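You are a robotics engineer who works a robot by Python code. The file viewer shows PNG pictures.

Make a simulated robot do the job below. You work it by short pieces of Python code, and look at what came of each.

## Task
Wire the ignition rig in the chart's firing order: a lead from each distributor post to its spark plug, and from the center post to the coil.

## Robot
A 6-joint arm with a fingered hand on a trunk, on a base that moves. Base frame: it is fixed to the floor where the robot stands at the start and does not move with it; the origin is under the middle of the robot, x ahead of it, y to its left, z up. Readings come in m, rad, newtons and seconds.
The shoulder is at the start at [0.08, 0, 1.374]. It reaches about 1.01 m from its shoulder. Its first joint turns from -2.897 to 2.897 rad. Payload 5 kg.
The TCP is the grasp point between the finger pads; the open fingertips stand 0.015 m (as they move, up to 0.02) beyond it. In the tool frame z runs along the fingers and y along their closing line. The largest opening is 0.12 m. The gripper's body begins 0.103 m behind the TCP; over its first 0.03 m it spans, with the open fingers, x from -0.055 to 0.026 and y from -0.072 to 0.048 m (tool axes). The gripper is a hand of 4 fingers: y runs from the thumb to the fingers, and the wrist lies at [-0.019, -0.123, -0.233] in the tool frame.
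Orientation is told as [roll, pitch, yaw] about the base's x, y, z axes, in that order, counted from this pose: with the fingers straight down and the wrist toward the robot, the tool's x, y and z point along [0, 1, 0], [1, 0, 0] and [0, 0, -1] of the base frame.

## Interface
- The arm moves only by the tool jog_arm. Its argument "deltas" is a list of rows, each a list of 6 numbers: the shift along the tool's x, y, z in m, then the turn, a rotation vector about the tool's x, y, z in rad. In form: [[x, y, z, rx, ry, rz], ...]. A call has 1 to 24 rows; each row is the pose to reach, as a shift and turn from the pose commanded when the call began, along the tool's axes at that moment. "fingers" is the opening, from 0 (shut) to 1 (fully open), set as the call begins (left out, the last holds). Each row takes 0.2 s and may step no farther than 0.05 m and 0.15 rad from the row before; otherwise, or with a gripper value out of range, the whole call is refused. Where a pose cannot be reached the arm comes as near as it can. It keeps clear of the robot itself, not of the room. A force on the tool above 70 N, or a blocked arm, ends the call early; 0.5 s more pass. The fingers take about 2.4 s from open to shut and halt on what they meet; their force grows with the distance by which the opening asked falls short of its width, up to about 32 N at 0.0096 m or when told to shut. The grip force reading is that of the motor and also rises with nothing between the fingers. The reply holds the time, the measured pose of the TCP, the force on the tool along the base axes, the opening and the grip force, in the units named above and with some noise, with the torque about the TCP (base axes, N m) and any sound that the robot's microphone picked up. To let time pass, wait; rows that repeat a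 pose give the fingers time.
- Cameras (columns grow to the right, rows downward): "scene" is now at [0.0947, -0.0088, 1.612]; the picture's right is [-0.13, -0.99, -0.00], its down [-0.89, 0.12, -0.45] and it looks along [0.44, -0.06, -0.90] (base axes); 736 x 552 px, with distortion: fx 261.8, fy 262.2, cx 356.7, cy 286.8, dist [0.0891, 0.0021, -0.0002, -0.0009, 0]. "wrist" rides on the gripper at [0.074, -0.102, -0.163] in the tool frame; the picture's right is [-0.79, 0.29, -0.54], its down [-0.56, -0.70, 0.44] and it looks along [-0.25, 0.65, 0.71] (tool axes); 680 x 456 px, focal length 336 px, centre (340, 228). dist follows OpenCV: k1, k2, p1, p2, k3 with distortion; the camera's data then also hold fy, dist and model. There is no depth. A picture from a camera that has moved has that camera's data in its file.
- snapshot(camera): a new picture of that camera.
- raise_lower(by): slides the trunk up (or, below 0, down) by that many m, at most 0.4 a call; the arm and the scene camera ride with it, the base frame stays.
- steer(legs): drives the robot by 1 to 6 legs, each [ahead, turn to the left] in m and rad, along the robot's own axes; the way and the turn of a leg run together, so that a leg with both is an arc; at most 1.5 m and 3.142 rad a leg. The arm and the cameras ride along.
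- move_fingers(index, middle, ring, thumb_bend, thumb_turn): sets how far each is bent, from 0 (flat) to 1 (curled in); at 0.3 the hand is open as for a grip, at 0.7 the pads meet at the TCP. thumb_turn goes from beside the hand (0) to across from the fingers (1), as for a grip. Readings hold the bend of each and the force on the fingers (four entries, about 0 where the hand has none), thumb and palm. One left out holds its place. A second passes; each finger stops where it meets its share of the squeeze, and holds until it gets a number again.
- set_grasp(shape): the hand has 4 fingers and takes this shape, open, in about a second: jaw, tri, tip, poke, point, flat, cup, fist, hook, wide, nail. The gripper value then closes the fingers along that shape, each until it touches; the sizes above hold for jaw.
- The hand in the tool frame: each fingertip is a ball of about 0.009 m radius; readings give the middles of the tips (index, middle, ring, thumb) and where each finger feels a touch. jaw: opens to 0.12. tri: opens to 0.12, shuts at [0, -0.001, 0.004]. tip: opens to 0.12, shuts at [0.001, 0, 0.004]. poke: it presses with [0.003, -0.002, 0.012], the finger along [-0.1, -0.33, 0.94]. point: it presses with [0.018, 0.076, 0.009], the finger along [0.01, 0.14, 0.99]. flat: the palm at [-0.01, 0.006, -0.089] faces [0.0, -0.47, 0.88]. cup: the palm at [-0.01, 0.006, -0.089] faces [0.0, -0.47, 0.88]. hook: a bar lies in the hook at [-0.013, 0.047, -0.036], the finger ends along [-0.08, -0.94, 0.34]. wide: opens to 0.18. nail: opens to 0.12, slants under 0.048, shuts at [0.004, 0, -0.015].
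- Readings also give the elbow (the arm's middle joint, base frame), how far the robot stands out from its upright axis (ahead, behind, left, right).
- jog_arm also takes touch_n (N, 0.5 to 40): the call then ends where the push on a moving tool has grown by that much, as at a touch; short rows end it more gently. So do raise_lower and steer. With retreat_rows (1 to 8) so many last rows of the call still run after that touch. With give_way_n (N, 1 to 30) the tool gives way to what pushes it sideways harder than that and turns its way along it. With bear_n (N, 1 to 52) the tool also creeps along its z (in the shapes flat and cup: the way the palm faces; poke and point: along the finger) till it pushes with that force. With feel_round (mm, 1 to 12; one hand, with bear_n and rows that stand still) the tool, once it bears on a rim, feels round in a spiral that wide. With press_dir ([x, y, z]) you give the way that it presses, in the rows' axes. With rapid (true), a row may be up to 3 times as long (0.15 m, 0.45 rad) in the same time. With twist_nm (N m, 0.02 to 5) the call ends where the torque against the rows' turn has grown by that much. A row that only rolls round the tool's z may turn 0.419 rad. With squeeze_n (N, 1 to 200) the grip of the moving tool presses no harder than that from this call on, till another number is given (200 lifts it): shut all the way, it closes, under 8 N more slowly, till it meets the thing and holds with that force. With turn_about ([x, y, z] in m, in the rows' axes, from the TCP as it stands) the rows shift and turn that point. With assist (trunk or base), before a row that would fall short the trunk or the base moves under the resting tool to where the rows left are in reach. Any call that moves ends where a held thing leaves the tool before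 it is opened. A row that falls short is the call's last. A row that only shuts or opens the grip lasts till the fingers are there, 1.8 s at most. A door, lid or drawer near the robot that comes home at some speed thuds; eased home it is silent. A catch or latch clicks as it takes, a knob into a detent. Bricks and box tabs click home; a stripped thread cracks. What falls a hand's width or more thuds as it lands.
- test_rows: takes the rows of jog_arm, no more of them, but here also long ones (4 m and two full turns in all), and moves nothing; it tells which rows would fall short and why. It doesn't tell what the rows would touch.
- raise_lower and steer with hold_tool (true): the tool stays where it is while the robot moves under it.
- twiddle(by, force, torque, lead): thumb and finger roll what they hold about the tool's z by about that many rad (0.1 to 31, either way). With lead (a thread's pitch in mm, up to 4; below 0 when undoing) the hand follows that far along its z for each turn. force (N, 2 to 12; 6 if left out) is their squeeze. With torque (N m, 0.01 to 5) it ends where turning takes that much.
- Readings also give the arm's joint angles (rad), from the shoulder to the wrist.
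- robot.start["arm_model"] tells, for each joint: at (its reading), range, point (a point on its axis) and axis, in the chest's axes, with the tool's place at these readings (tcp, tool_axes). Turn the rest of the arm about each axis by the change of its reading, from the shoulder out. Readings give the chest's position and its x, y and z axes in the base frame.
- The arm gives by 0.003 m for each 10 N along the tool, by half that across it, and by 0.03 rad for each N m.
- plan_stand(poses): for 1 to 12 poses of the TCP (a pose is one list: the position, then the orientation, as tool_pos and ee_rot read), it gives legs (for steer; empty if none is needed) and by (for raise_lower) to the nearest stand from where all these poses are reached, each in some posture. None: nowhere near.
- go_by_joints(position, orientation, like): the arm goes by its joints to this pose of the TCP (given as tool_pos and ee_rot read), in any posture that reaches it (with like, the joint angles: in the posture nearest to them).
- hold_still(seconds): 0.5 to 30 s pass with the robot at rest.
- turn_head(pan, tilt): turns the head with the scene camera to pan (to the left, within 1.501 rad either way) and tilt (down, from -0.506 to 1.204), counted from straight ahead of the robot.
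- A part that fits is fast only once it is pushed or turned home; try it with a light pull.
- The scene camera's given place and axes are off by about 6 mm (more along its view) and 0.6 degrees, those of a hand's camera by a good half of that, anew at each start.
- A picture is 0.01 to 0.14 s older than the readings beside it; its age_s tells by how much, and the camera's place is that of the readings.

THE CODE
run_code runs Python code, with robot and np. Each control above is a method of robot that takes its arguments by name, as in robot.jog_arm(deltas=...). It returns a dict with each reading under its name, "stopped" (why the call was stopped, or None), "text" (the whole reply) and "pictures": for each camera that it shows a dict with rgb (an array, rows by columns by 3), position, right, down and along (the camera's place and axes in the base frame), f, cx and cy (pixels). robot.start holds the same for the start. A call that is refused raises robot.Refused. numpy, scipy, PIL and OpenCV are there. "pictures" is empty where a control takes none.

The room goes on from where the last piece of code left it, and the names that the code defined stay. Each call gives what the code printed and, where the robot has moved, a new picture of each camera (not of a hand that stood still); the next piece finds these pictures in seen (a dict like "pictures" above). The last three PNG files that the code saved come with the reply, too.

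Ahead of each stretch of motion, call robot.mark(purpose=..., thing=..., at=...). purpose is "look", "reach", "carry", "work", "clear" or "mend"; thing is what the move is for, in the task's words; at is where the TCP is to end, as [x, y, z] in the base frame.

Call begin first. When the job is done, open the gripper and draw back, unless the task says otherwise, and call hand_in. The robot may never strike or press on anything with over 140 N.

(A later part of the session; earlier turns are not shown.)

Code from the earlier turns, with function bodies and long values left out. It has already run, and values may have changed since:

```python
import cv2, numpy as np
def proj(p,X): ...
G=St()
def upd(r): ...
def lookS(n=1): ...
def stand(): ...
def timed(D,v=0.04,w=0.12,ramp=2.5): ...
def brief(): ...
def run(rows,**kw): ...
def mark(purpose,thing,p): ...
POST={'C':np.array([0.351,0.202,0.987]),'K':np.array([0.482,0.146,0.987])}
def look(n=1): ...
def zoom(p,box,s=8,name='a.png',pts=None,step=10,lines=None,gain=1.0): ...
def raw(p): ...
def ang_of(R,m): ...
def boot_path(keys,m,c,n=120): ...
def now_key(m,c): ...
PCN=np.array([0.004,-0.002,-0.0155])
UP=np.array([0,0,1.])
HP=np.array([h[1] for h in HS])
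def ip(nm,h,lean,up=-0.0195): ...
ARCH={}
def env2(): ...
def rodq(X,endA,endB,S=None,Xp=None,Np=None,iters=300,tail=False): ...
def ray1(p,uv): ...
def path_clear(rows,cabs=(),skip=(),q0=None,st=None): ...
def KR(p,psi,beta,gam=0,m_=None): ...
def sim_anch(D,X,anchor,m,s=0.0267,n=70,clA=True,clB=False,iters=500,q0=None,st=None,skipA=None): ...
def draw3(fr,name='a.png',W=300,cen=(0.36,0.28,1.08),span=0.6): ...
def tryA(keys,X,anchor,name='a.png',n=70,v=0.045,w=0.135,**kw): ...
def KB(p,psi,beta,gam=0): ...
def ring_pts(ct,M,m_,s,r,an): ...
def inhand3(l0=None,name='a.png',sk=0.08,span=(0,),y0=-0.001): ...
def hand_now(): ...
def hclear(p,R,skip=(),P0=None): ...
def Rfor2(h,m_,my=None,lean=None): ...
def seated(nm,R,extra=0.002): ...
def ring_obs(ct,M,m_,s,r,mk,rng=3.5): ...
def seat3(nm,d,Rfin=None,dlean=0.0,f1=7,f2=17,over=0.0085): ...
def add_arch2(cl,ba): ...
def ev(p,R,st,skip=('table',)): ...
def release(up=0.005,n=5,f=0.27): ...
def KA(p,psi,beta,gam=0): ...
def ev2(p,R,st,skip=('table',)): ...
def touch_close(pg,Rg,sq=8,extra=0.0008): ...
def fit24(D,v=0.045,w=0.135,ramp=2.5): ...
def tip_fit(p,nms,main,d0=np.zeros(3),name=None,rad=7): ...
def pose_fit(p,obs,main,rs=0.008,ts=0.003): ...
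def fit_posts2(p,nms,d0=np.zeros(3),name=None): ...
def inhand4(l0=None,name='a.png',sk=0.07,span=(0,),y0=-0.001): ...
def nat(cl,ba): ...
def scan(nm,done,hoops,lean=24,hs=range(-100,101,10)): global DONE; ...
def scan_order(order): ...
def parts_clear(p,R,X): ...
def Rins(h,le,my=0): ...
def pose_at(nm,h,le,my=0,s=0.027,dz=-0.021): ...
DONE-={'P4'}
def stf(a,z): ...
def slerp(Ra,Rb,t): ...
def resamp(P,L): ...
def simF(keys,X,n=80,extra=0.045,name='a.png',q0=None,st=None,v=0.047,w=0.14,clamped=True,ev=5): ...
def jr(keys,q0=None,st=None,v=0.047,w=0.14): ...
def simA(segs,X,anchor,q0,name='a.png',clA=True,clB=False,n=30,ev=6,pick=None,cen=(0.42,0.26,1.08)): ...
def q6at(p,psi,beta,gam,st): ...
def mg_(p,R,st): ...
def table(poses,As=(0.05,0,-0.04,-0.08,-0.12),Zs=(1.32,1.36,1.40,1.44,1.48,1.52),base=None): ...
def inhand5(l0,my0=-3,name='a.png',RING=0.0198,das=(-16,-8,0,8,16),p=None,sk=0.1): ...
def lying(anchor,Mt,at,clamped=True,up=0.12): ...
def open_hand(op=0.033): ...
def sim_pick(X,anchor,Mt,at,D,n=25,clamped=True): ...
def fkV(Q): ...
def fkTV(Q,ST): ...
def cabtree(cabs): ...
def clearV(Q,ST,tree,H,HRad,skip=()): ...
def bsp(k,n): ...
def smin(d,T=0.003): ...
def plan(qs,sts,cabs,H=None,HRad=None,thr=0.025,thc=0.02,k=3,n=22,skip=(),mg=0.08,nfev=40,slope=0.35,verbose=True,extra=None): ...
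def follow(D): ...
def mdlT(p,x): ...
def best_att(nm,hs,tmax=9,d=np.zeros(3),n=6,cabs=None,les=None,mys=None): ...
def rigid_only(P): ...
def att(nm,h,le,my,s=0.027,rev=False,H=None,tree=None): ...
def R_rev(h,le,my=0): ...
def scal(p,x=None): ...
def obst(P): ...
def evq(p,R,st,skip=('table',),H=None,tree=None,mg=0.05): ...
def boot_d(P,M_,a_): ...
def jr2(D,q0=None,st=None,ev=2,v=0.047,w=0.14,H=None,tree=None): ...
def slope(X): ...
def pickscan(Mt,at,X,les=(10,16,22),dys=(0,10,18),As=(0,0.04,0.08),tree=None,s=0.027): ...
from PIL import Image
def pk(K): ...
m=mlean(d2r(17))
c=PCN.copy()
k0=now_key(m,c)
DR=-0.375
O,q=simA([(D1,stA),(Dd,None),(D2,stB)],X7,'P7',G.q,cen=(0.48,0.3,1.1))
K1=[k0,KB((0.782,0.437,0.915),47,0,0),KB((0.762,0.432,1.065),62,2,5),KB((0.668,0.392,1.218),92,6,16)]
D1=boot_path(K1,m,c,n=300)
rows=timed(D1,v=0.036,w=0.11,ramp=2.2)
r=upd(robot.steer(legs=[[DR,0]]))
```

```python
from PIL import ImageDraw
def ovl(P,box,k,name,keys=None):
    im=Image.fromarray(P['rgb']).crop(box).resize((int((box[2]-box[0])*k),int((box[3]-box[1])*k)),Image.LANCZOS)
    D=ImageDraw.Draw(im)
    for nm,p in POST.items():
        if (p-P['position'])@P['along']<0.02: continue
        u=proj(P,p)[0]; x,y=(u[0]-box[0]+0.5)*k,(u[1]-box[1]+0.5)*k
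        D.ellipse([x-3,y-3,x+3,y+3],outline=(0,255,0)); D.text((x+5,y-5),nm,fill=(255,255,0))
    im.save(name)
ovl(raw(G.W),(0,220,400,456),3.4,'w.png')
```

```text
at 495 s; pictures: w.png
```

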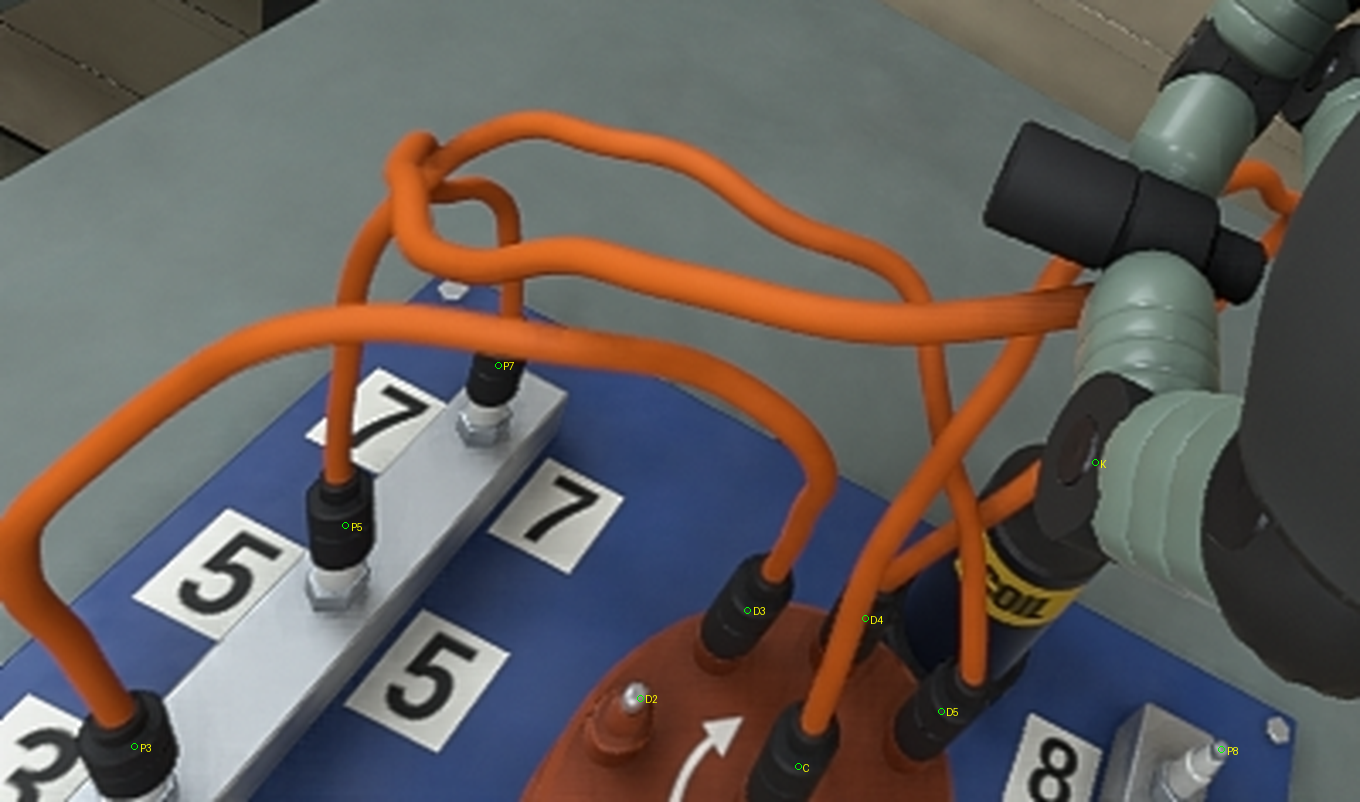

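```python
o=best_att('D6',(10,15,20,25),tmax=9)
m=G.bm.copy(); c=G.bM-G.bm*G.ih[2]
Rf=Rfor2(18,G.bm,-6,21)
print(np.degrees(ang_of(Rf,m)))
pf,_=seated('D6',Rf); print(ev2(pf,Rf,stand(),('D6',)))
```

```text
20 16.9 -5.8 4.2 (0.0062, 'idx', 'C') 0.019 0.023 [ 0.61 -0.02  1.49  1.43 -1.1  -2.9 ]
25 19.9 -8.8 8.5 (0.0069, 'idx', 'D7') 0.02 0.024 [ 0.63  0.03  1.45  1.42 -1.21 -2.83]
20 19.9 -5.8 6.7 (0.0061, 'idx', 'C') 0.019 0.023 [ 0.6  -0.01  1.52  1.37 -1.11 -2.81]
25 16.9 -8.8 6.7 (0.006, 'idx', 'D7') 0.02 0.024 [ 0.64  0.03  1.42  1.47 -1.21 -2.92]
20 22.9 -2.8 9.0 (0.0064, 'idx', 'D7') 0.016 0.02 [ 0.59 -0.    1.56  1.26 -1.14 -2.73]
20 19.9 -2.8 6.0 (0.0057, 'idx', 'D7') 0.019 0.022 [ 0.6  -0.01  1.54  1.32 -1.12 -2.82]
[172.062   82.2212  24.8924]
q2 -0.03 q3 1.55 q6 -1.07 q7 -2.77 c (0.005, 'idx', 'C') ar [0.05, 0.061, 0.029, 0.021]
at 495 s; pictures: none, as the robot has not moved
```

```python
Rf=Rfor2(20,G.bm,-5,19)
kf=ang_of(Rf,m); print(np.degrees(kf))
k0=now_key(m,c); print(np.round(k0[0],3),np.degrees(k0[1:]))
ph_=POST['D6']+[-0.004,-0.002,0.028+0.024]
K2=[k0,KB((0.322,0.186,1.19),130,36,18),KB((0.318,0.163,1.125),163,66,20),KB((0.331,0.158,1.075),172,80,24),(ph_,)+tuple(kf)]
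D2=boot_path(K2,m,c,n=300)
cc=jr2(D2,v=0.03,w=0.11,H=HP)
Xn=O[39][0]
O2,q=simA([(D2,stand())],Xn,'P7',G.q,cen=(0.36,0.24,1.08),ev=3)
```

```text
[175.6183  84.445   23.7154]
[0.341 0.213 1.219] [95.4132  3.7852 16.6453]
rows 22 clear (0.017, 'idx', 'C', 21) joint margin 0.14 max step 0.21 end q [ 0.61 -0.04  1.68  1.31 -1.15 -2.69]
0 [0.341 0.213 1.218] [ 0.16  0.2   2.25 -0.07 -1.51  0.26] r 173 thumb c 60 idx
2 [0.336 0.208 1.215] [ 0.18  0.19  2.26 -0.02 -1.52  0.08] r 171 thumb c 58 idx
4 [0.33  0.2   1.208] [ 0.2   0.17  2.27  0.04 -1.51 -0.15] r 165 thumb c 54 idx
6 [0.326 0.193 1.199] [ 0.22  0.14  2.28  0.1  -1.46 -0.38] r 158 thumb c 49 idx
8 [0.323 0.187 1.189] [ 0.26  0.1   2.28  0.19 -1.39 -0.62] r 150 thumb c 43 idx
10 [0.321 0.18  1.176] [ 0.31  0.05  2.26  0.32 -1.31 -0.89] r 139 idx c 37 idx
12 [0.32  0.173 1.16 ] [ 0.37 -0.    2.23  0.48 -1.24 -1.2 ] r 124 idx c 31 idx
14 [0.319 0.168 1.14 ] [ 0.45 -0.05  2.17  0.68 -1.17 -1.54] r 106 idx c 27 idx
16 [0.32  0.163 1.116] [ 0.52 -0.08  2.07  0.91 -1.13 -1.93] r 85 idx c 25 idx
18 [0.329 0.16  1.085] [ 0.59 -0.07  1.9   1.15 -1.14 -2.34] r 56 idx c 20 idx
20 [0.339 0.161 1.042] [ 0.61 -0.04  1.7   1.29 -1.15 -2.66] r 20 idx c 15 idx
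21 [0.34  0.162 1.037] [ 0.61 -0.04  1.68  1.31 -1.15 -2.69] r 17 idx c 15 idx
min: rigid 17 cable 15
rows 18 clear (0.017, 'idx', 'C', 17) joint margin 0.14 max step 0.26 end q [ 0.61 -0.04  1.68  1.31 -1.15 -2.69]
   P6D4 hand [0.045, 'thumb'] 14 arm 0.143 17
   P3D3 hand [0.0648, 'idx'] 17 arm 0.274 17
   P5D5 hand [0.0286, 'idx'] 17 arm 0.231 17
   KC hand [0.0151, 'idx'] 17 arm 0.215 17
   q2 min -0.08 q3 1.68..2.28 q6 min -1.52 q7 -2.69..0.25
[0.342 0.214 1.218] dist 0.349 dir [ 0.58 -0.42  0.7 ] mom 0.3 F 138 gap 0.000 thumb top 1.219
[0.335 0.205 1.213] dist 0.353 dir [ 0.58 -0.18  0.79] mom -1.9 F 243 gap 0.004 thumb top 1.217
[0.328 0.197 1.205] dist 0.352 dir [0.6  0.14 0.78] mom -2.2 F 294 gap 0.003 idx top 1.211
[0.324 0.19  1.194] dist 0.349 dir [0.62 0.31 0.71] mom -2.6 F 325 gap -0.000 idx top 1.202
[0.322 0.182 1.181] dist 0.344 dir [0.61 0.35 0.7 ] mom -3.0 F 419 gap -0.001 idx top 1.191
[0.32  0.175 1.164] dist 0.336 dir [0.44 0.57 0.68] mom -2.6 F 454 gap -0.001 idx top 1.176
[0.319 0.168 1.142] dist 0.325 dir [ 0.2   0.97 -0.03] mom 0.7 F 192 gap -0.001 idx top 1.157
[0.32  0.163 1.115] dist 0.311 dir [ 0.16  0.98 -0.08] mom 1.4 F 178 gap 0.001 idx top 1.133
[0.329 0.159 1.084] dist 0.291 dir [-0.13  0.98 -0.13] mom 1.5 F 179 gap 0.006 mid top 1.120
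[0.336 0.16  1.054] dist 0.271 dir [-0.35  0.92 -0.17] mom 1.5 F 171 gap 0.007 mid top 1.109
[0.34  0.162 1.036] dist 0.261 dir [-0.45  0.87 -0.18] mom 1.5 F 160 gap 0.009 mid top 1.104
at 495 s; pictures: a.png
```

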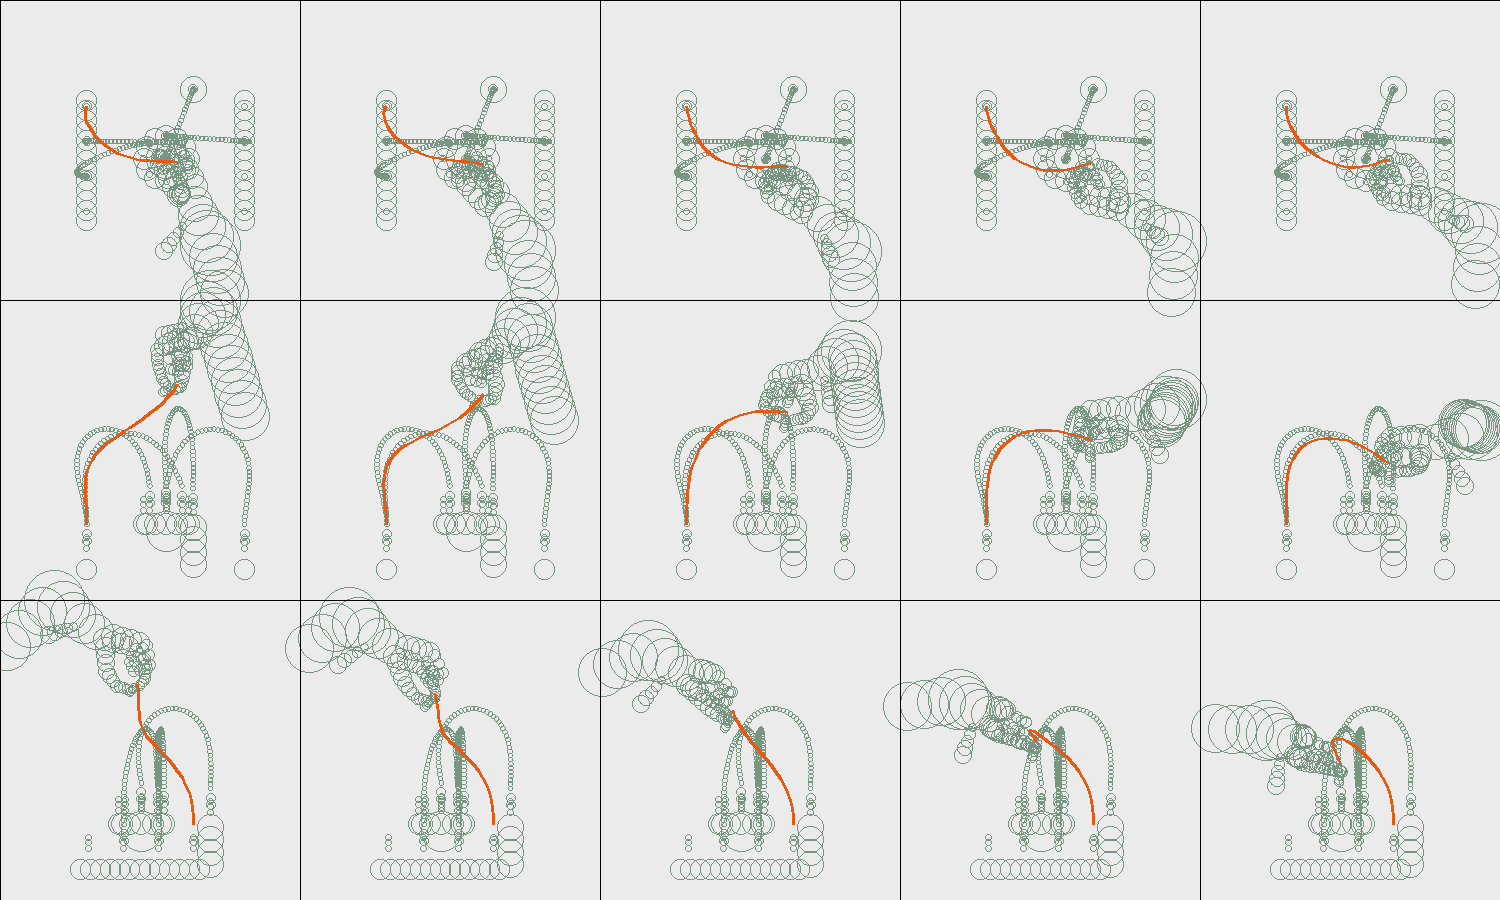

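```python
K2=[k0,KB((0.322,0.214,1.175),126,30,18),KB((0.311,0.196,1.125),158,60,20),KB((0.324,0.166,1.078),172,79,24),(ph_,)+tuple(kf)]
D2=boot_path(K2,m,c,n=300)
cc=jr2(D2,v=0.03,w=0.11,H=HP)
O2,q=simA([(D2,stand())],Xn,'P7',G.q,cen=(0.36,0.24,1.08),ev=3)
```

```text
rows 22 clear (0.017, 'idx', 'C', 21) joint margin 0.13 max step 0.21 end q [ 0.61 -0.04  1.68  1.31 -1.15 -2.69]
0 [0.341 0.214 1.217] [ 0.16  0.19  2.25 -0.07 -1.5   0.26] r 172 thumb c 59 idx
2 [0.336 0.215 1.206] [ 0.17  0.18  2.24 -0.02 -1.49  0.09] r 162 thumb c 53 idx
4 [0.33  0.215 1.193] [ 0.18  0.15  2.24  0.04 -1.45 -0.13] r 150 thumb c 46 idx
6 [0.325 0.215 1.179] [ 0.19  0.12  2.23  0.1  -1.39 -0.36] r 137 thumb c 40 idx
8 [0.321 0.214 1.166] [ 0.2   0.07  2.22  0.18 -1.32 -0.6 ] r 125 thumb c 35 idx
10 [0.316 0.211 1.154] [ 0.24  0.03  2.21  0.29 -1.24 -0.86] r 114 thumb c 30 idx
12 [0.313 0.205 1.14 ] [ 0.29 -0.03  2.19  0.45 -1.16 -1.17] r 103 thumb c 25 idx
14 [0.312 0.197 1.125] [ 0.36 -0.07  2.14  0.64 -1.09 -1.52] r 90 thumb c 20 idx
16 [0.315 0.185 1.108] [ 0.46 -0.09  2.05  0.9  -1.08 -1.92] r 74 idx c 16 idx
18 [0.323 0.169 1.083] [ 0.57 -0.08  1.9   1.15 -1.14 -2.34] r 52 idx c 18 idx
20 [0.338 0.162 1.042] [ 0.61 -0.04  1.7   1.29 -1.15 -2.66] r 20 idx c 15 idx
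21 [0.34  0.162 1.037] [ 0.61 -0.04  1.68  1.31 -1.15 -2.69] r 17 idx c 15 idx
min: rigid 17 cable 15
rows 18 clear (0.017, 'idx', 'C', 17) joint margin 0.13 max step 0.26 end q [ 0.61 -0.04  1.68  1.31 -1.15 -2.69]
   P6D4 hand [0.045, 'idx'] 17 arm 0.143 17
   P3D3 hand [0.0648, 'idx'] 17 arm 0.274 17
   P5D5 hand [0.0286, 'idx'] 17 arm 0.231 17
   KC hand [0.0151, 'idx'] 17 arm 0.215 17
   q2 min -0.09 q3 1.68..2.25 q6 min -1.50 q7 -2.69..0.25
[0.342 0.214 1.218] dist 0.349 dir [ 0.58 -0.42  0.7 ] mom 0.3 F 138 gap 0.000 thumb top 1.219
[0.335 0.214 1.203] dist 0.340 dir [ 0.59 -0.4   0.7 ] mom -1.2 F 233 gap 0.000 thumb top 1.207
[0.328 0.215 1.188] dist 0.330 dir [ 0.6  -0.4   0.69] mom -2.0 F 303 gap 0.000 thumb top 1.194
[0.323 0.215 1.173] dist 0.320 dir [ 0.6  -0.41  0.69] mom -2.6 F 340 gap -0.000 thumb top 1.181
[0.318 0.212 1.158] dist 0.312 dir [ 0.61 -0.41  0.68] mom -3.0 F 370 gap -0.000 thumb top 1.168
[0.314 0.206 1.144] dist 0.306 dir [ 0.61 -0.41  0.68] mom -3.3 F 391 gap -0.000 thumb top 1.156
[0.312 0.198 1.127] dist 0.299 dir [ 0.61 -0.41  0.68] mom -3.7 F 418 gap -0.000 thumb top 1.141
[0.315 0.185 1.108] dist 0.294 dir [ 0.61 -0.41  0.68] mom -4.1 F 450 gap -0.000 thumb top 1.123
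[0.323 0.169 1.083] dist 0.286 dir [ 0.63 -0.38  0.67] mom -5.4 F 637 gap -0.000 thumb top 1.098
[0.333 0.163 1.053] dist 0.270 dir [ 0.65 -0.32  0.7 ] mom -8.0 F 820 gap 0.001 thumb top 1.069
[0.34  0.162 1.036] dist 0.261 dir [0.58 0.43 0.7 ] mom -11.2 F 857 gap -0.002 idx top 1.052
at 495 s; pictures: a.png
```

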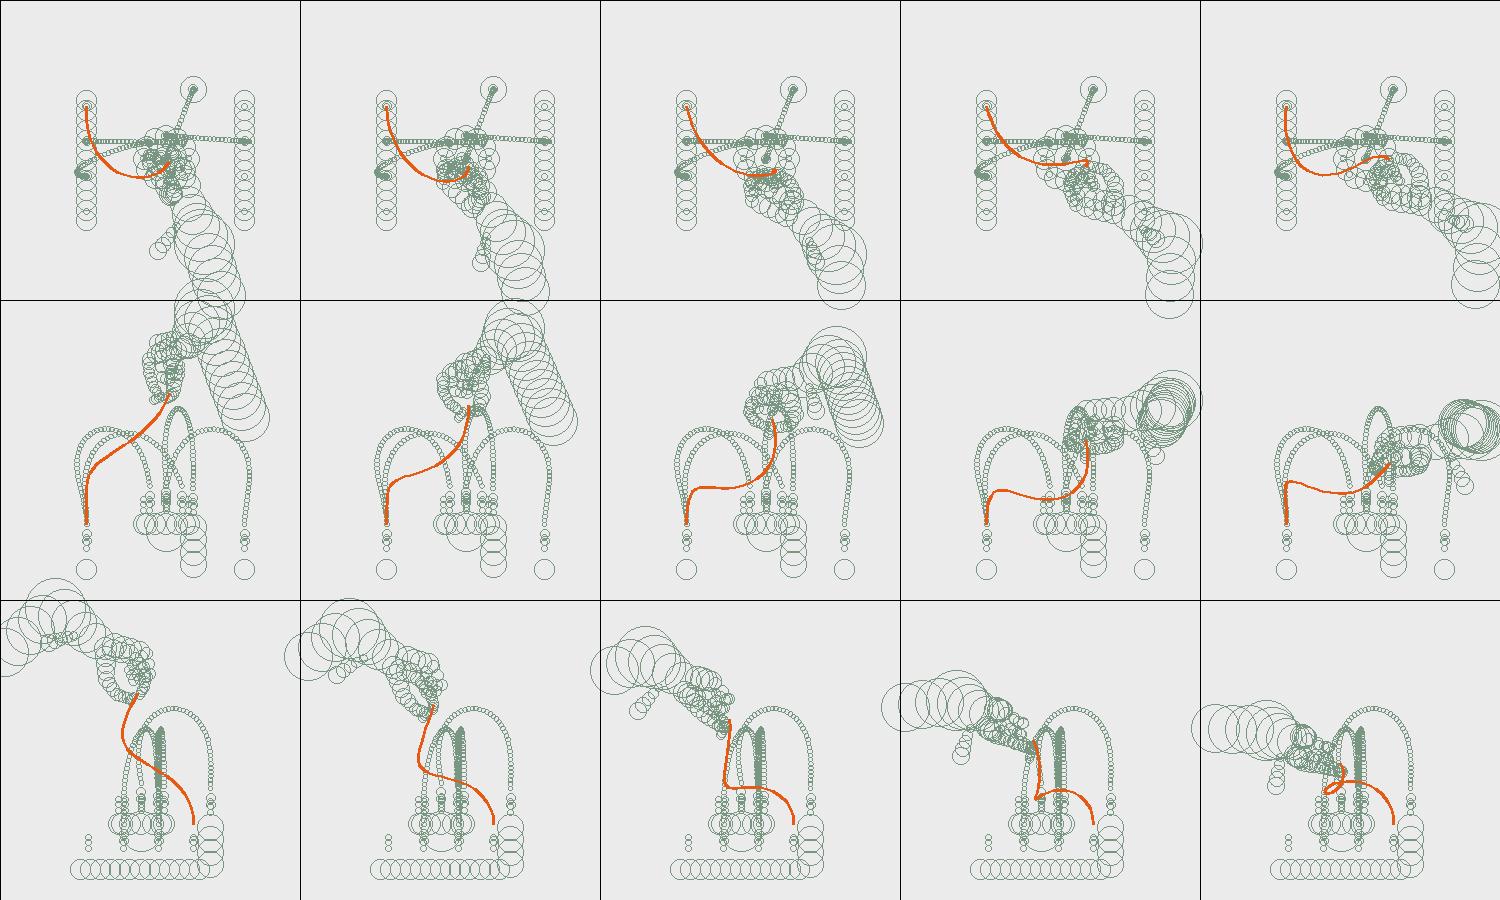

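```python
K2=[k0,KB((0.325,0.196,1.205),135,8,24),KB((0.312,0.170,1.165),168,22,28),KB((0.316,0.158,1.11),176,52,26),KB((0.329,0.158,1.07),176,75,24),(ph_,)+tuple(kf)]
D2=boot_path(K2,m,c,n=300)
cc=jr2(D2,v=0.03,w=0.125,H=HP)
O2,q=simA([(D2,stand())],Xn,'P7',G.q,cen=(0.36,0.24,1.08),ev=3,n=45)
```

```text
rows 23 clear (0.017, 'idx', 'C', 22) joint margin 0.18 max step 0.20 end q [ 0.61 -0.04  1.68  1.31 -1.15 -2.69]
0 [0.342 0.214 1.218] [ 0.17  0.19  2.25 -0.04 -1.5   0.26] r 173 thumb c 61 idx
2 [0.337 0.21  1.217] [ 0.27  0.17  2.25  0.18 -1.45  0.06] r 172 thumb c 61 idx
4 [0.332 0.205 1.212] [ 0.38  0.17  2.21  0.47 -1.44 -0.2 ] r 167 thumb c 60 idx
6 [0.326 0.198 1.205] [ 0.48  0.19  2.13  0.72 -1.49 -0.47] r 161 thumb c 57 idx
8 [0.32  0.19  1.195] [ 0.54  0.23  2.02  0.93 -1.57 -0.72] r 153 thumb c 54 idx
10 [0.315 0.18  1.181] [ 0.59  0.27  1.91  1.07 -1.67 -0.98] r 142 thumb c 50 idx
12 [0.312 0.169 1.158] [ 0.61  0.27  1.83  1.13 -1.72 -1.26] r 124 thumb c 43 idx
14 [0.314 0.163 1.134] [ 0.62  0.22  1.84  1.12 -1.67 -1.55] r 106 idx c 37 idx
16 [0.316 0.16  1.11 ] [ 0.63  0.13  1.86  1.11 -1.56 -1.84] r 84 idx c 34 idx
18 [0.323 0.16  1.088] [ 0.62  0.03  1.86  1.13 -1.39 -2.14] r 62 idx c 27 idx
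20 [0.334 0.16  1.057] [ 0.62 -0.03  1.76  1.24 -1.22 -2.5 ] r 34 idx c 19 idx
22 [0.34  0.162 1.037] [ 0.61 -0.04  1.68  1.31 -1.15 -2.69] r 17 idx c 15 idx
min: rigid 17 cable 15
rows 21 clear (0.017, 'idx', 'C', 20) joint margin 0.18 max step 0.21 end q [ 0.61 -0.04  1.68  1.31 -1.15 -2.69]
   P6D4 hand [0.045, 'idx'] 20 arm 0.143 20
   P3D3 hand [0.0648, 'idx'] 20 arm 0.274 20
   P5D5 hand [0.0286, 'idx'] 20 arm 0.231 20
   KC hand [0.0151, 'idx'] 20 arm 0.215 20
   q2 min -0.04 q3 1.68..2.26 q6 min -1.72 q7 -2.69..0.26
[0.342 0.214 1.218] dist 0.349 dir [ 0.58 -0.42  0.7 ] mom 0.3 F 138 gap 0.000 thumb top 1.219
[0.338 0.211 1.217] dist 0.350 dir [ 0.57 -0.29  0.76] mom -0.2 F 148 gap 0.002 thumb top 1.218
[0.334 0.207 1.214] dist 0.350 dir [ 0.57 -0.15  0.8 ] mom -0.4 F 152 gap 0.004 thumb top 1.216
[0.33  0.202 1.21 ] dist 0.348 dir [0.58 0.02 0.81] mom -0.4 F 143 gap 0.004 idx top 1.211
[0.326 0.197 1.204] dist 0.347 dir [0.6  0.22 0.77] mom 0.3 F 108 gap 0.002 idx top 1.207
[0.322 0.192 1.198] dist 0.345 dir [0.59 0.34 0.73] mom 1.3 F 113 gap -0.000 idx top 1.200
[0.317 0.184 1.188] dist 0.342 dir [0.49 0.46 0.74] mom 1.1 F 118 gap -0.000 idx top 1.192
[0.314 0.177 1.176] dist 0.338 dir [0.38 0.61 0.69] mom 1.2 F 117 gap -0.000 idx top 1.181
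[0.312 0.17  1.159] dist 0.330 dir [0.3  0.75 0.59] mom 1.4 F 122 gap -0.000 idx top 1.165
[0.313 0.164 1.141] dist 0.322 dir [0.25 0.85 0.45] mom 1.5 F 127 gap -0.000 idx top 1.150
[0.315 0.161 1.123] dist 0.314 dir [0.21 0.92 0.32] mom 1.6 F 134 gap 0.000 idx top 1.134
[0.317 0.159 1.106] dist 0.305 dir [0.14 0.97 0.18] mom 1.6 F 142 gap 0.002 idx top 1.122
[0.322 0.159 1.091] dist 0.295 dir [0.04 1.   0.03] mom 1.6 F 148 gap 0.004 idx top 1.115
[0.329 0.159 1.071] dist 0.283 dir [-0.11  0.99 -0.1 ] mom 1.5 F 150 gap 0.006 idx top 1.108
[0.336 0.16  1.049] dist 0.269 dir [-0.26  0.94 -0.19] mom 1.4 F 148 gap 0.005 mid top 1.101
[0.34  0.162 1.036] dist 0.261 dir [-0.35  0.91 -0.22] mom 1.4 F 144 gap 0.006 mid top 1.097
at 495 s; pictures: a.png
```

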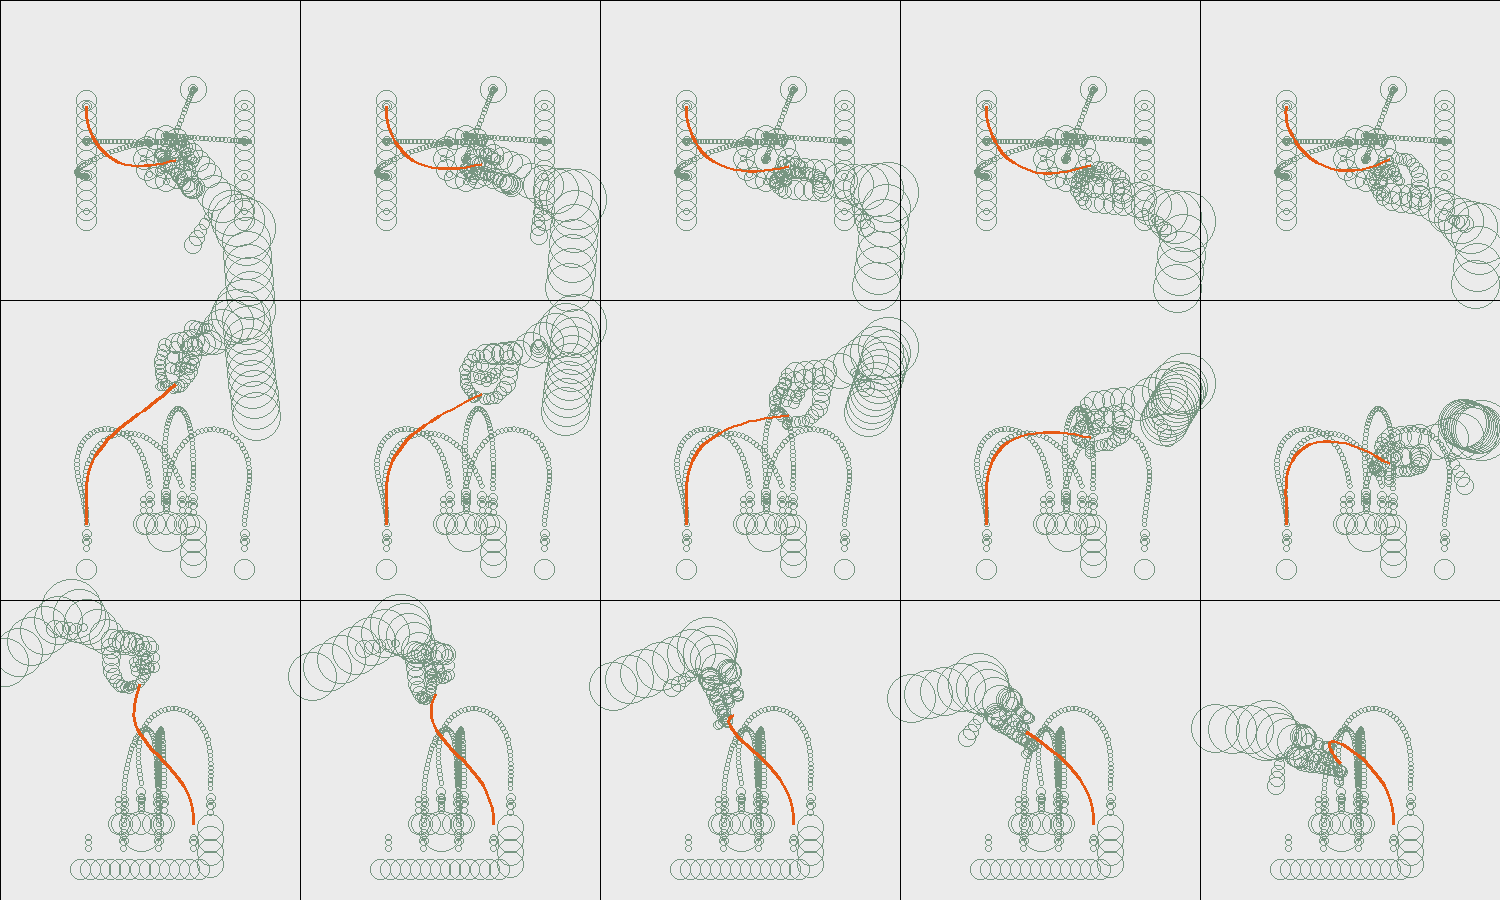

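```python
rows=fit24(D2,v=0.026,w=0.125,ramp=2.2)
print(len(rows))
r=run(rows)
print(r['finger forces'])
look(3); inhand5(17,-5)
ovl(raw(G.W),(140,150,480,400),4,'w.png')
```

```text
23
t 500.1 p [0.3527 0.1691 1.0349] F [0.  0.2 0.6] w 0.008 grip 12.7 stop None {'touch': [[0.0055, 0.0072, -0.0137], None, None, [0.0021, -0.0096, -0.0158]]}
[14.2, 0.0, 0.1, 0.1, 14.4, 0.0]
in hand: lean 14.7 m_y -4.5 s 0.0280 off -0.0009 y -0.0003 r 0.0088 ring 0.0198 n 32 8 M [ 0.0308 -0.0051 -0.0096] [(-19.9, [15.0, -5.0]), (-19.9, [15.0, -5.0]), (-19.9, [15.0, -5.0]), (-19.9, [15.0, -5.0]), (-19.9, [15.0, -5.0]), (-19.9, [15.0, -5.0])]
at 500 s; pictures: scene, wrist, a.png, w.png
```

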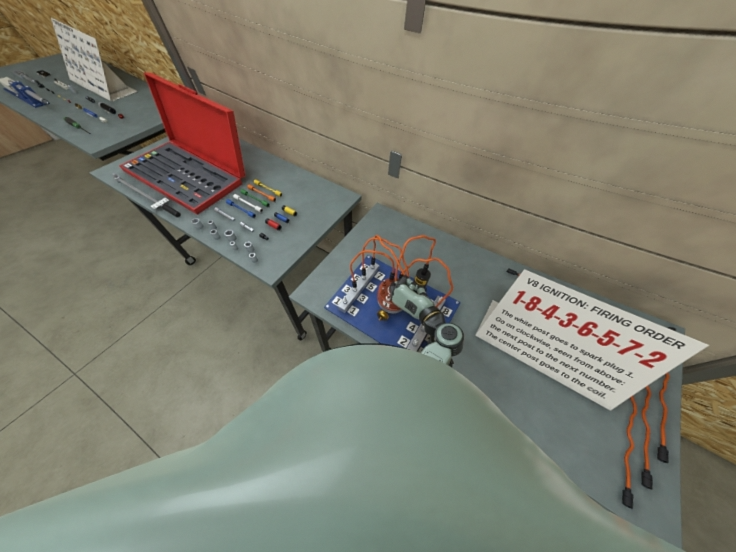

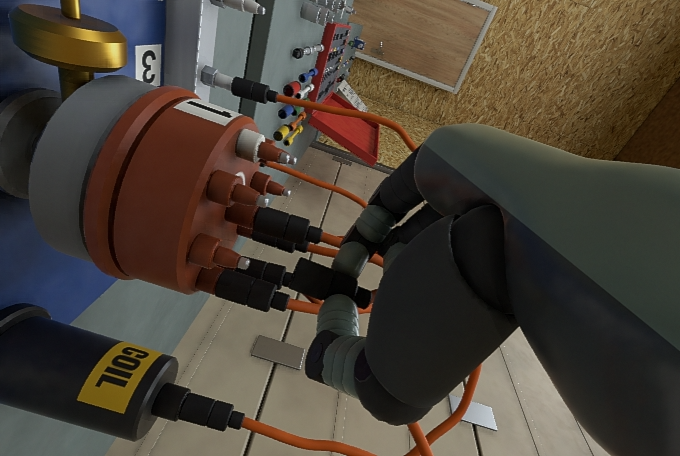

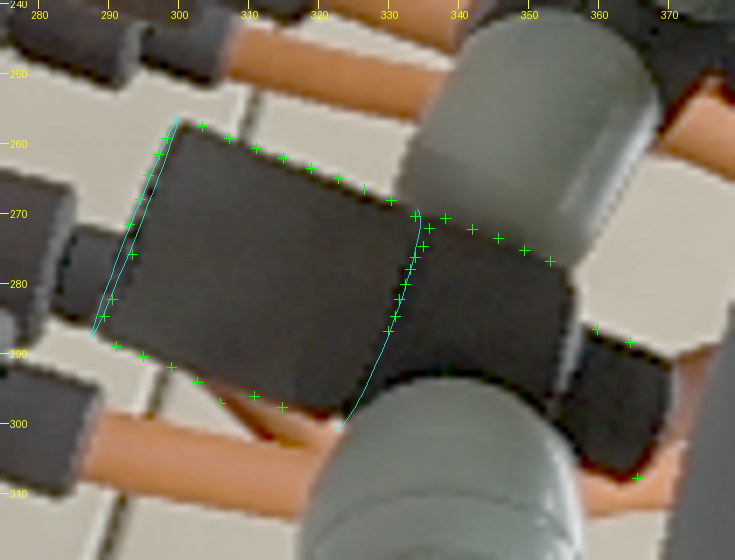

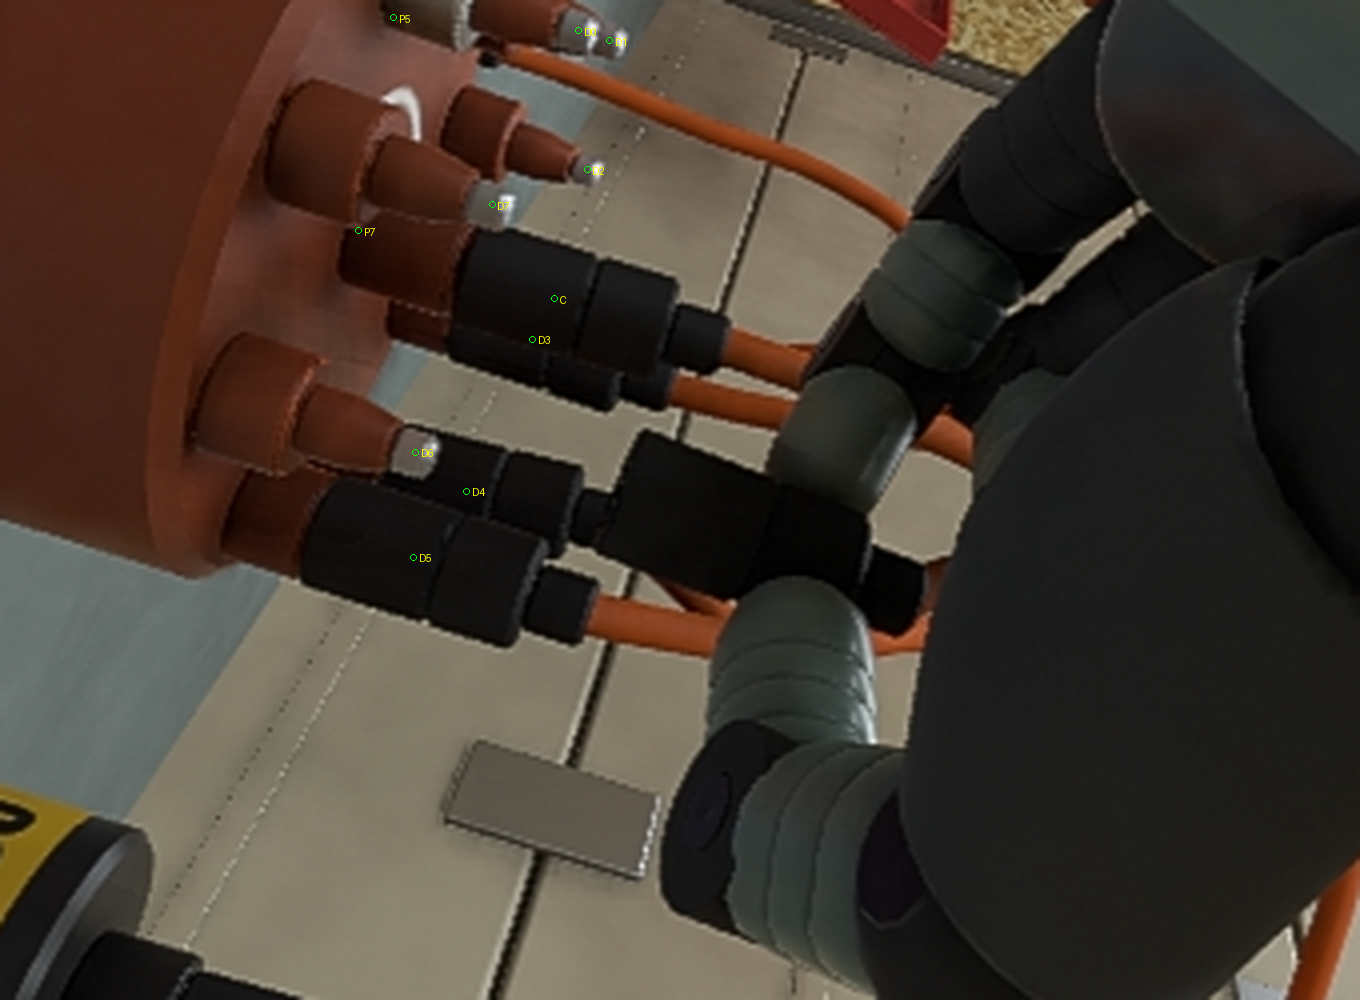

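```python
d=fit_posts2(raw(G.W),['D6','D7','D2','D0'],[0,0,0.002])
Rf=Rfor2(20,G.bm,-5,19)
pf,_=seated('D6',Rf); print(hclear(pf,Rf,skip=['D6']), ev2(pf+d,Rf,stand(),('D6',)))
```

```text
posts [0.5 0.1 2.4] posts shift [ 0.  0. -0.] sd [0.3 0.5 0.3] n 97 med res 0.46
[(0.0066, 'idx', 'C'), (0.0066, 'idx', 'D7')] q2 -0.02 q3 1.53 q6 -1.11 q7 -2.83 c (0.007, 'idx', 'C') ar [0.05, 0.062, 0.029, 0.022]
at 500 s; pictures: none, as the robot has not moved
```

```python
ok=seat3('D6',d,Rf); print(ok)
look(2); ovl(raw(G.W),(200,150,480,400),4,'w.png')
```

```text
mouth-post [-0.0057 -0.0007  0.0247] tilt 4.3 turn 0.1
t 502.6 p [0.3566 0.17   1.0002] F [0.1 1.  3.9] w 0.0082 grip 25.3 stop None {'touch': [[0.0055, 0.0073, -0.0148], None, None, [0.0022, -0.0085, -0.0162]]}
pinch rel [-0.0018 -0.0006 -0.0137] F [0.1 1.  3.9]
t 504.5 p [0.357  0.1698 0.9926] F [-0.   1.6 18.7] w 0.0086 grip 30.1 stop None {'touch': [[0.0052, 0.008, -0.0151], None, None, [0.0009, -0.0079, -0.0172]], 'heard': 'snap'}
pinch rel [-0.0013 -0.0008 -0.0214] snap [29.4, 0.1, 0.0, 0.0, 29.1, 0.0]
True
at 504 s; pictures: scene, wrist, w.png
```

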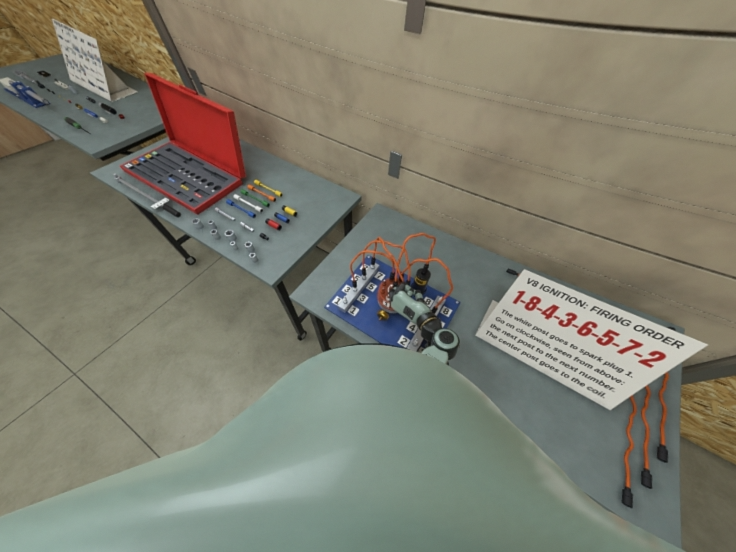

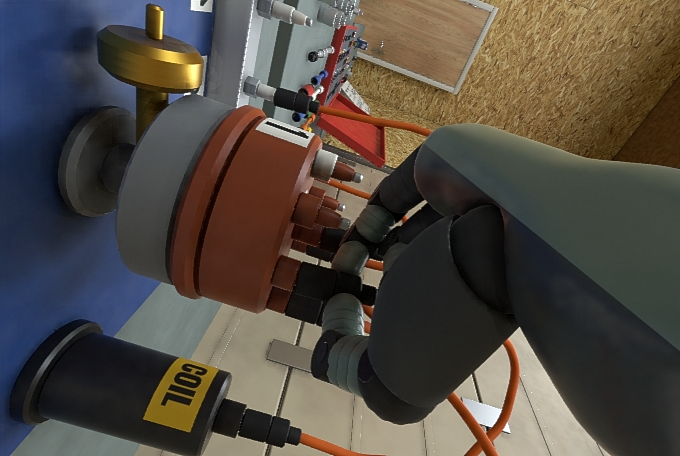

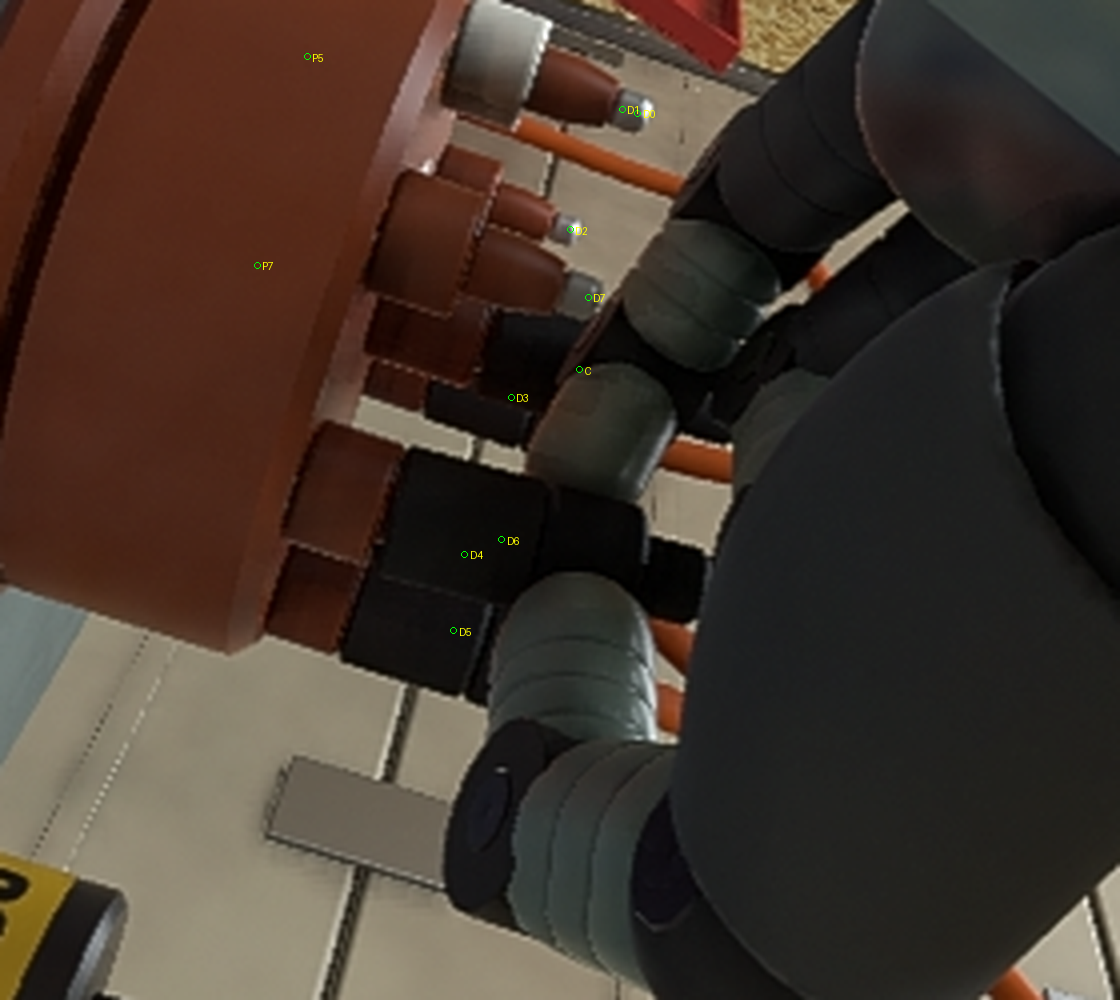

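```python
DONE.add('D6')
mark('clear','lead on the distributor post for plug 7',G.p+[0,0,0.011])
r=release(up=0.011,n=4,f=0.21)
print(r['finger forces'])
lookS(3); zoom(G.S,(330,210,490,370),7,'s.png')
```

```text
t 505.7 p [0.3561 0.171  0.9944] F [-0.5 -0.3  0. ] w 0.0297 grip 0.0 stop None {}
[0.0, 0.0, 0.1, 0.1, 0.1, 0.1]
at 506 s; pictures: scene, wrist, s.png
```

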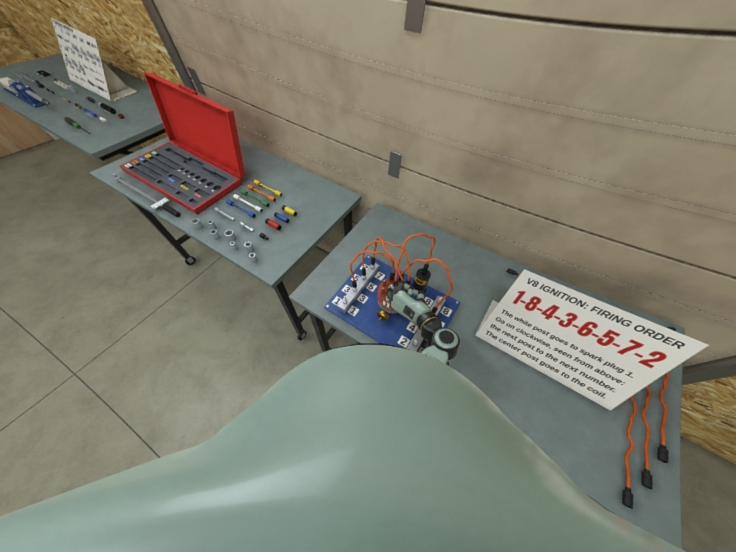

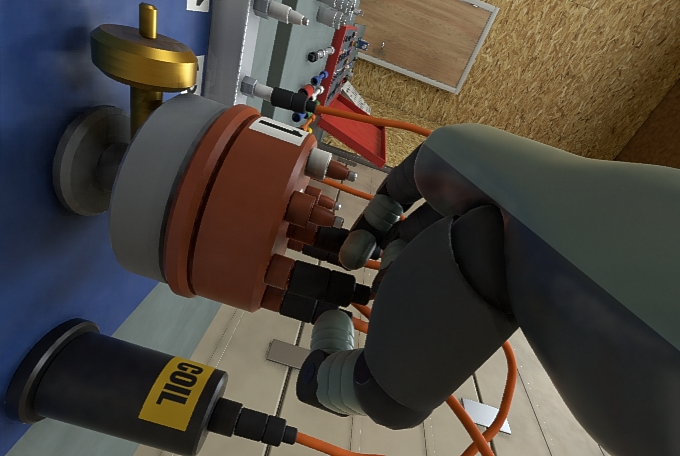

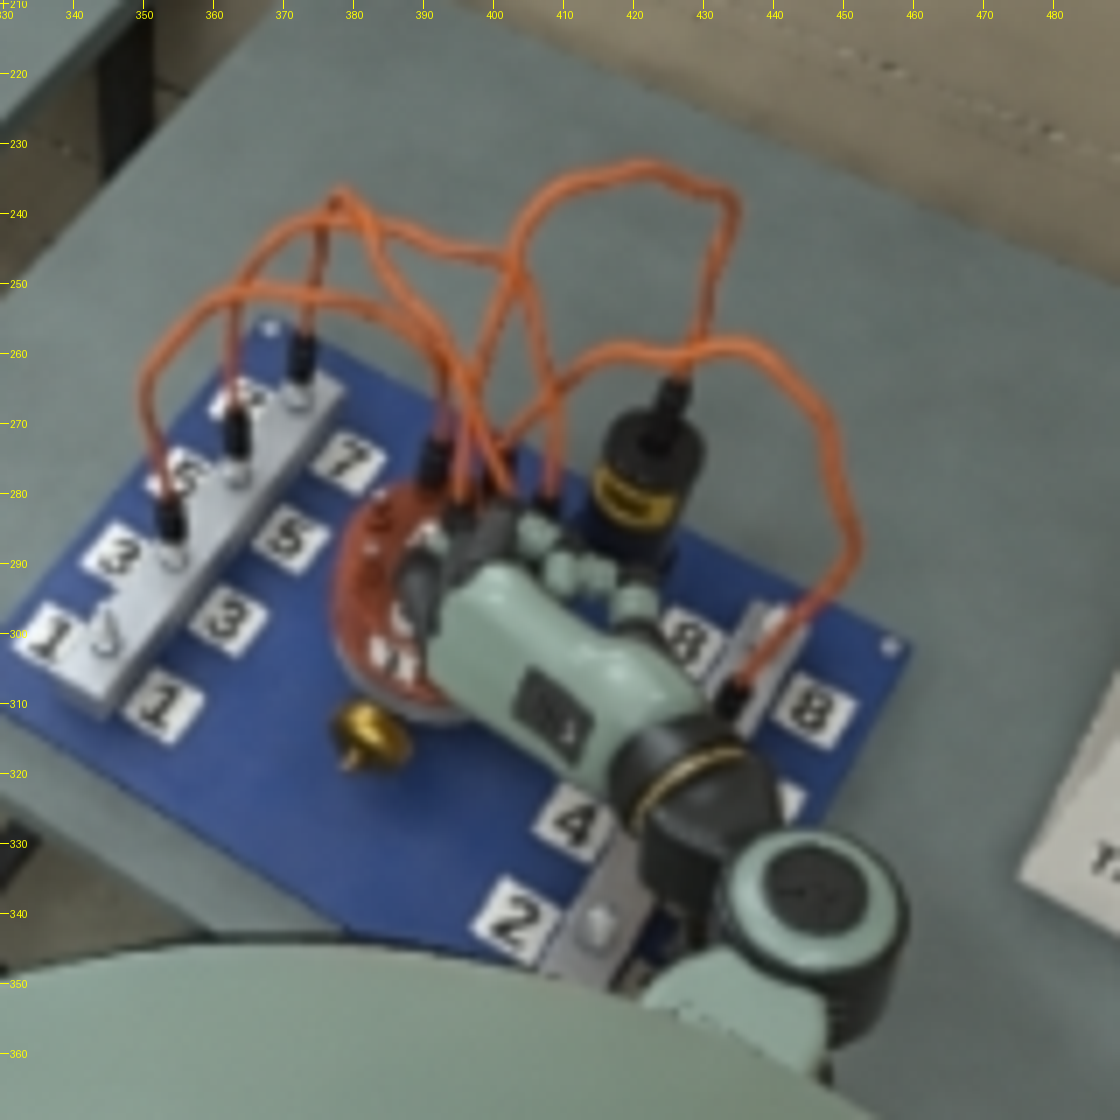

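```python
Dfin=[(D2[-1][0]*(1-t)+pf*t,Rf) for t in np.linspace(0,1,20)]
o_=sim_anch(Dfin,O2[-1][0],'P7',m,n=8,q0=G.q,st=stand())
Xs=o_[-1][0]
A=POST['P7']+[0,0,0.023]; B=POST['D6']+[0,0,0.023]
E=env2(); E=E[(np.linalg.norm(E[:,:3]-A,axis=1)>0.03)&(np.linalg.norm(E[:,:3]-B,axis=1)>0.03)]
Xs=rodq(Xs,(A,UP),(B,None),S=E,iters=3000)[0]
Sc=scal(G.S)
im=Image.fromarray(G.S['rgb']).crop((330,210,490,370)).resize((1120,1120),Image.LANCZOS); Dr=ImageDraw.Draw(im)
for nm,X in list(ARCH.items())+[('new',Xs)]:
    for u in proj(Sc,X):
        x,y=(u[0]-330+.5)*7,(u[1]-210+.5)*7; Dr.ellipse([x-3,y-3,x+3,y+3],fill=(0,255,0) if nm=='new' else (0,120,255))
im.save('s.png'); print(Xs.round(3))
```

```text
[[0.448 0.366 0.931]
 [0.447 0.367 0.948]
 [0.446 0.367 0.964]
 [0.443 0.368 0.98 ]
 [0.439 0.368 0.996]
 [0.434 0.367 1.011]
 [0.427 0.366 1.026]
 [0.419 0.363 1.04 ]
 [0.41  0.358 1.053]
 [0.4   0.352 1.064]
 [0.39  0.343 1.073]
 [0.379 0.333 1.081]
 [0.369 0.322 1.086]
 [0.36  0.309 1.088]
 [0.351 0.295 1.089]
 [0.344 0.281 1.086]
 [0.338 0.266 1.082]
 [0.334 0.251 1.076]
 [0.331 0.237 1.069]
 [0.33  0.223 1.06 ]
 [0.331 0.21  1.05 ]
 [0.333 0.198 1.04 ]
 [0.335 0.186 1.03 ]
 [0.339 0.174 1.019]
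 [0.343 0.162 1.008]]
at 506 s; pictures: s.png
```

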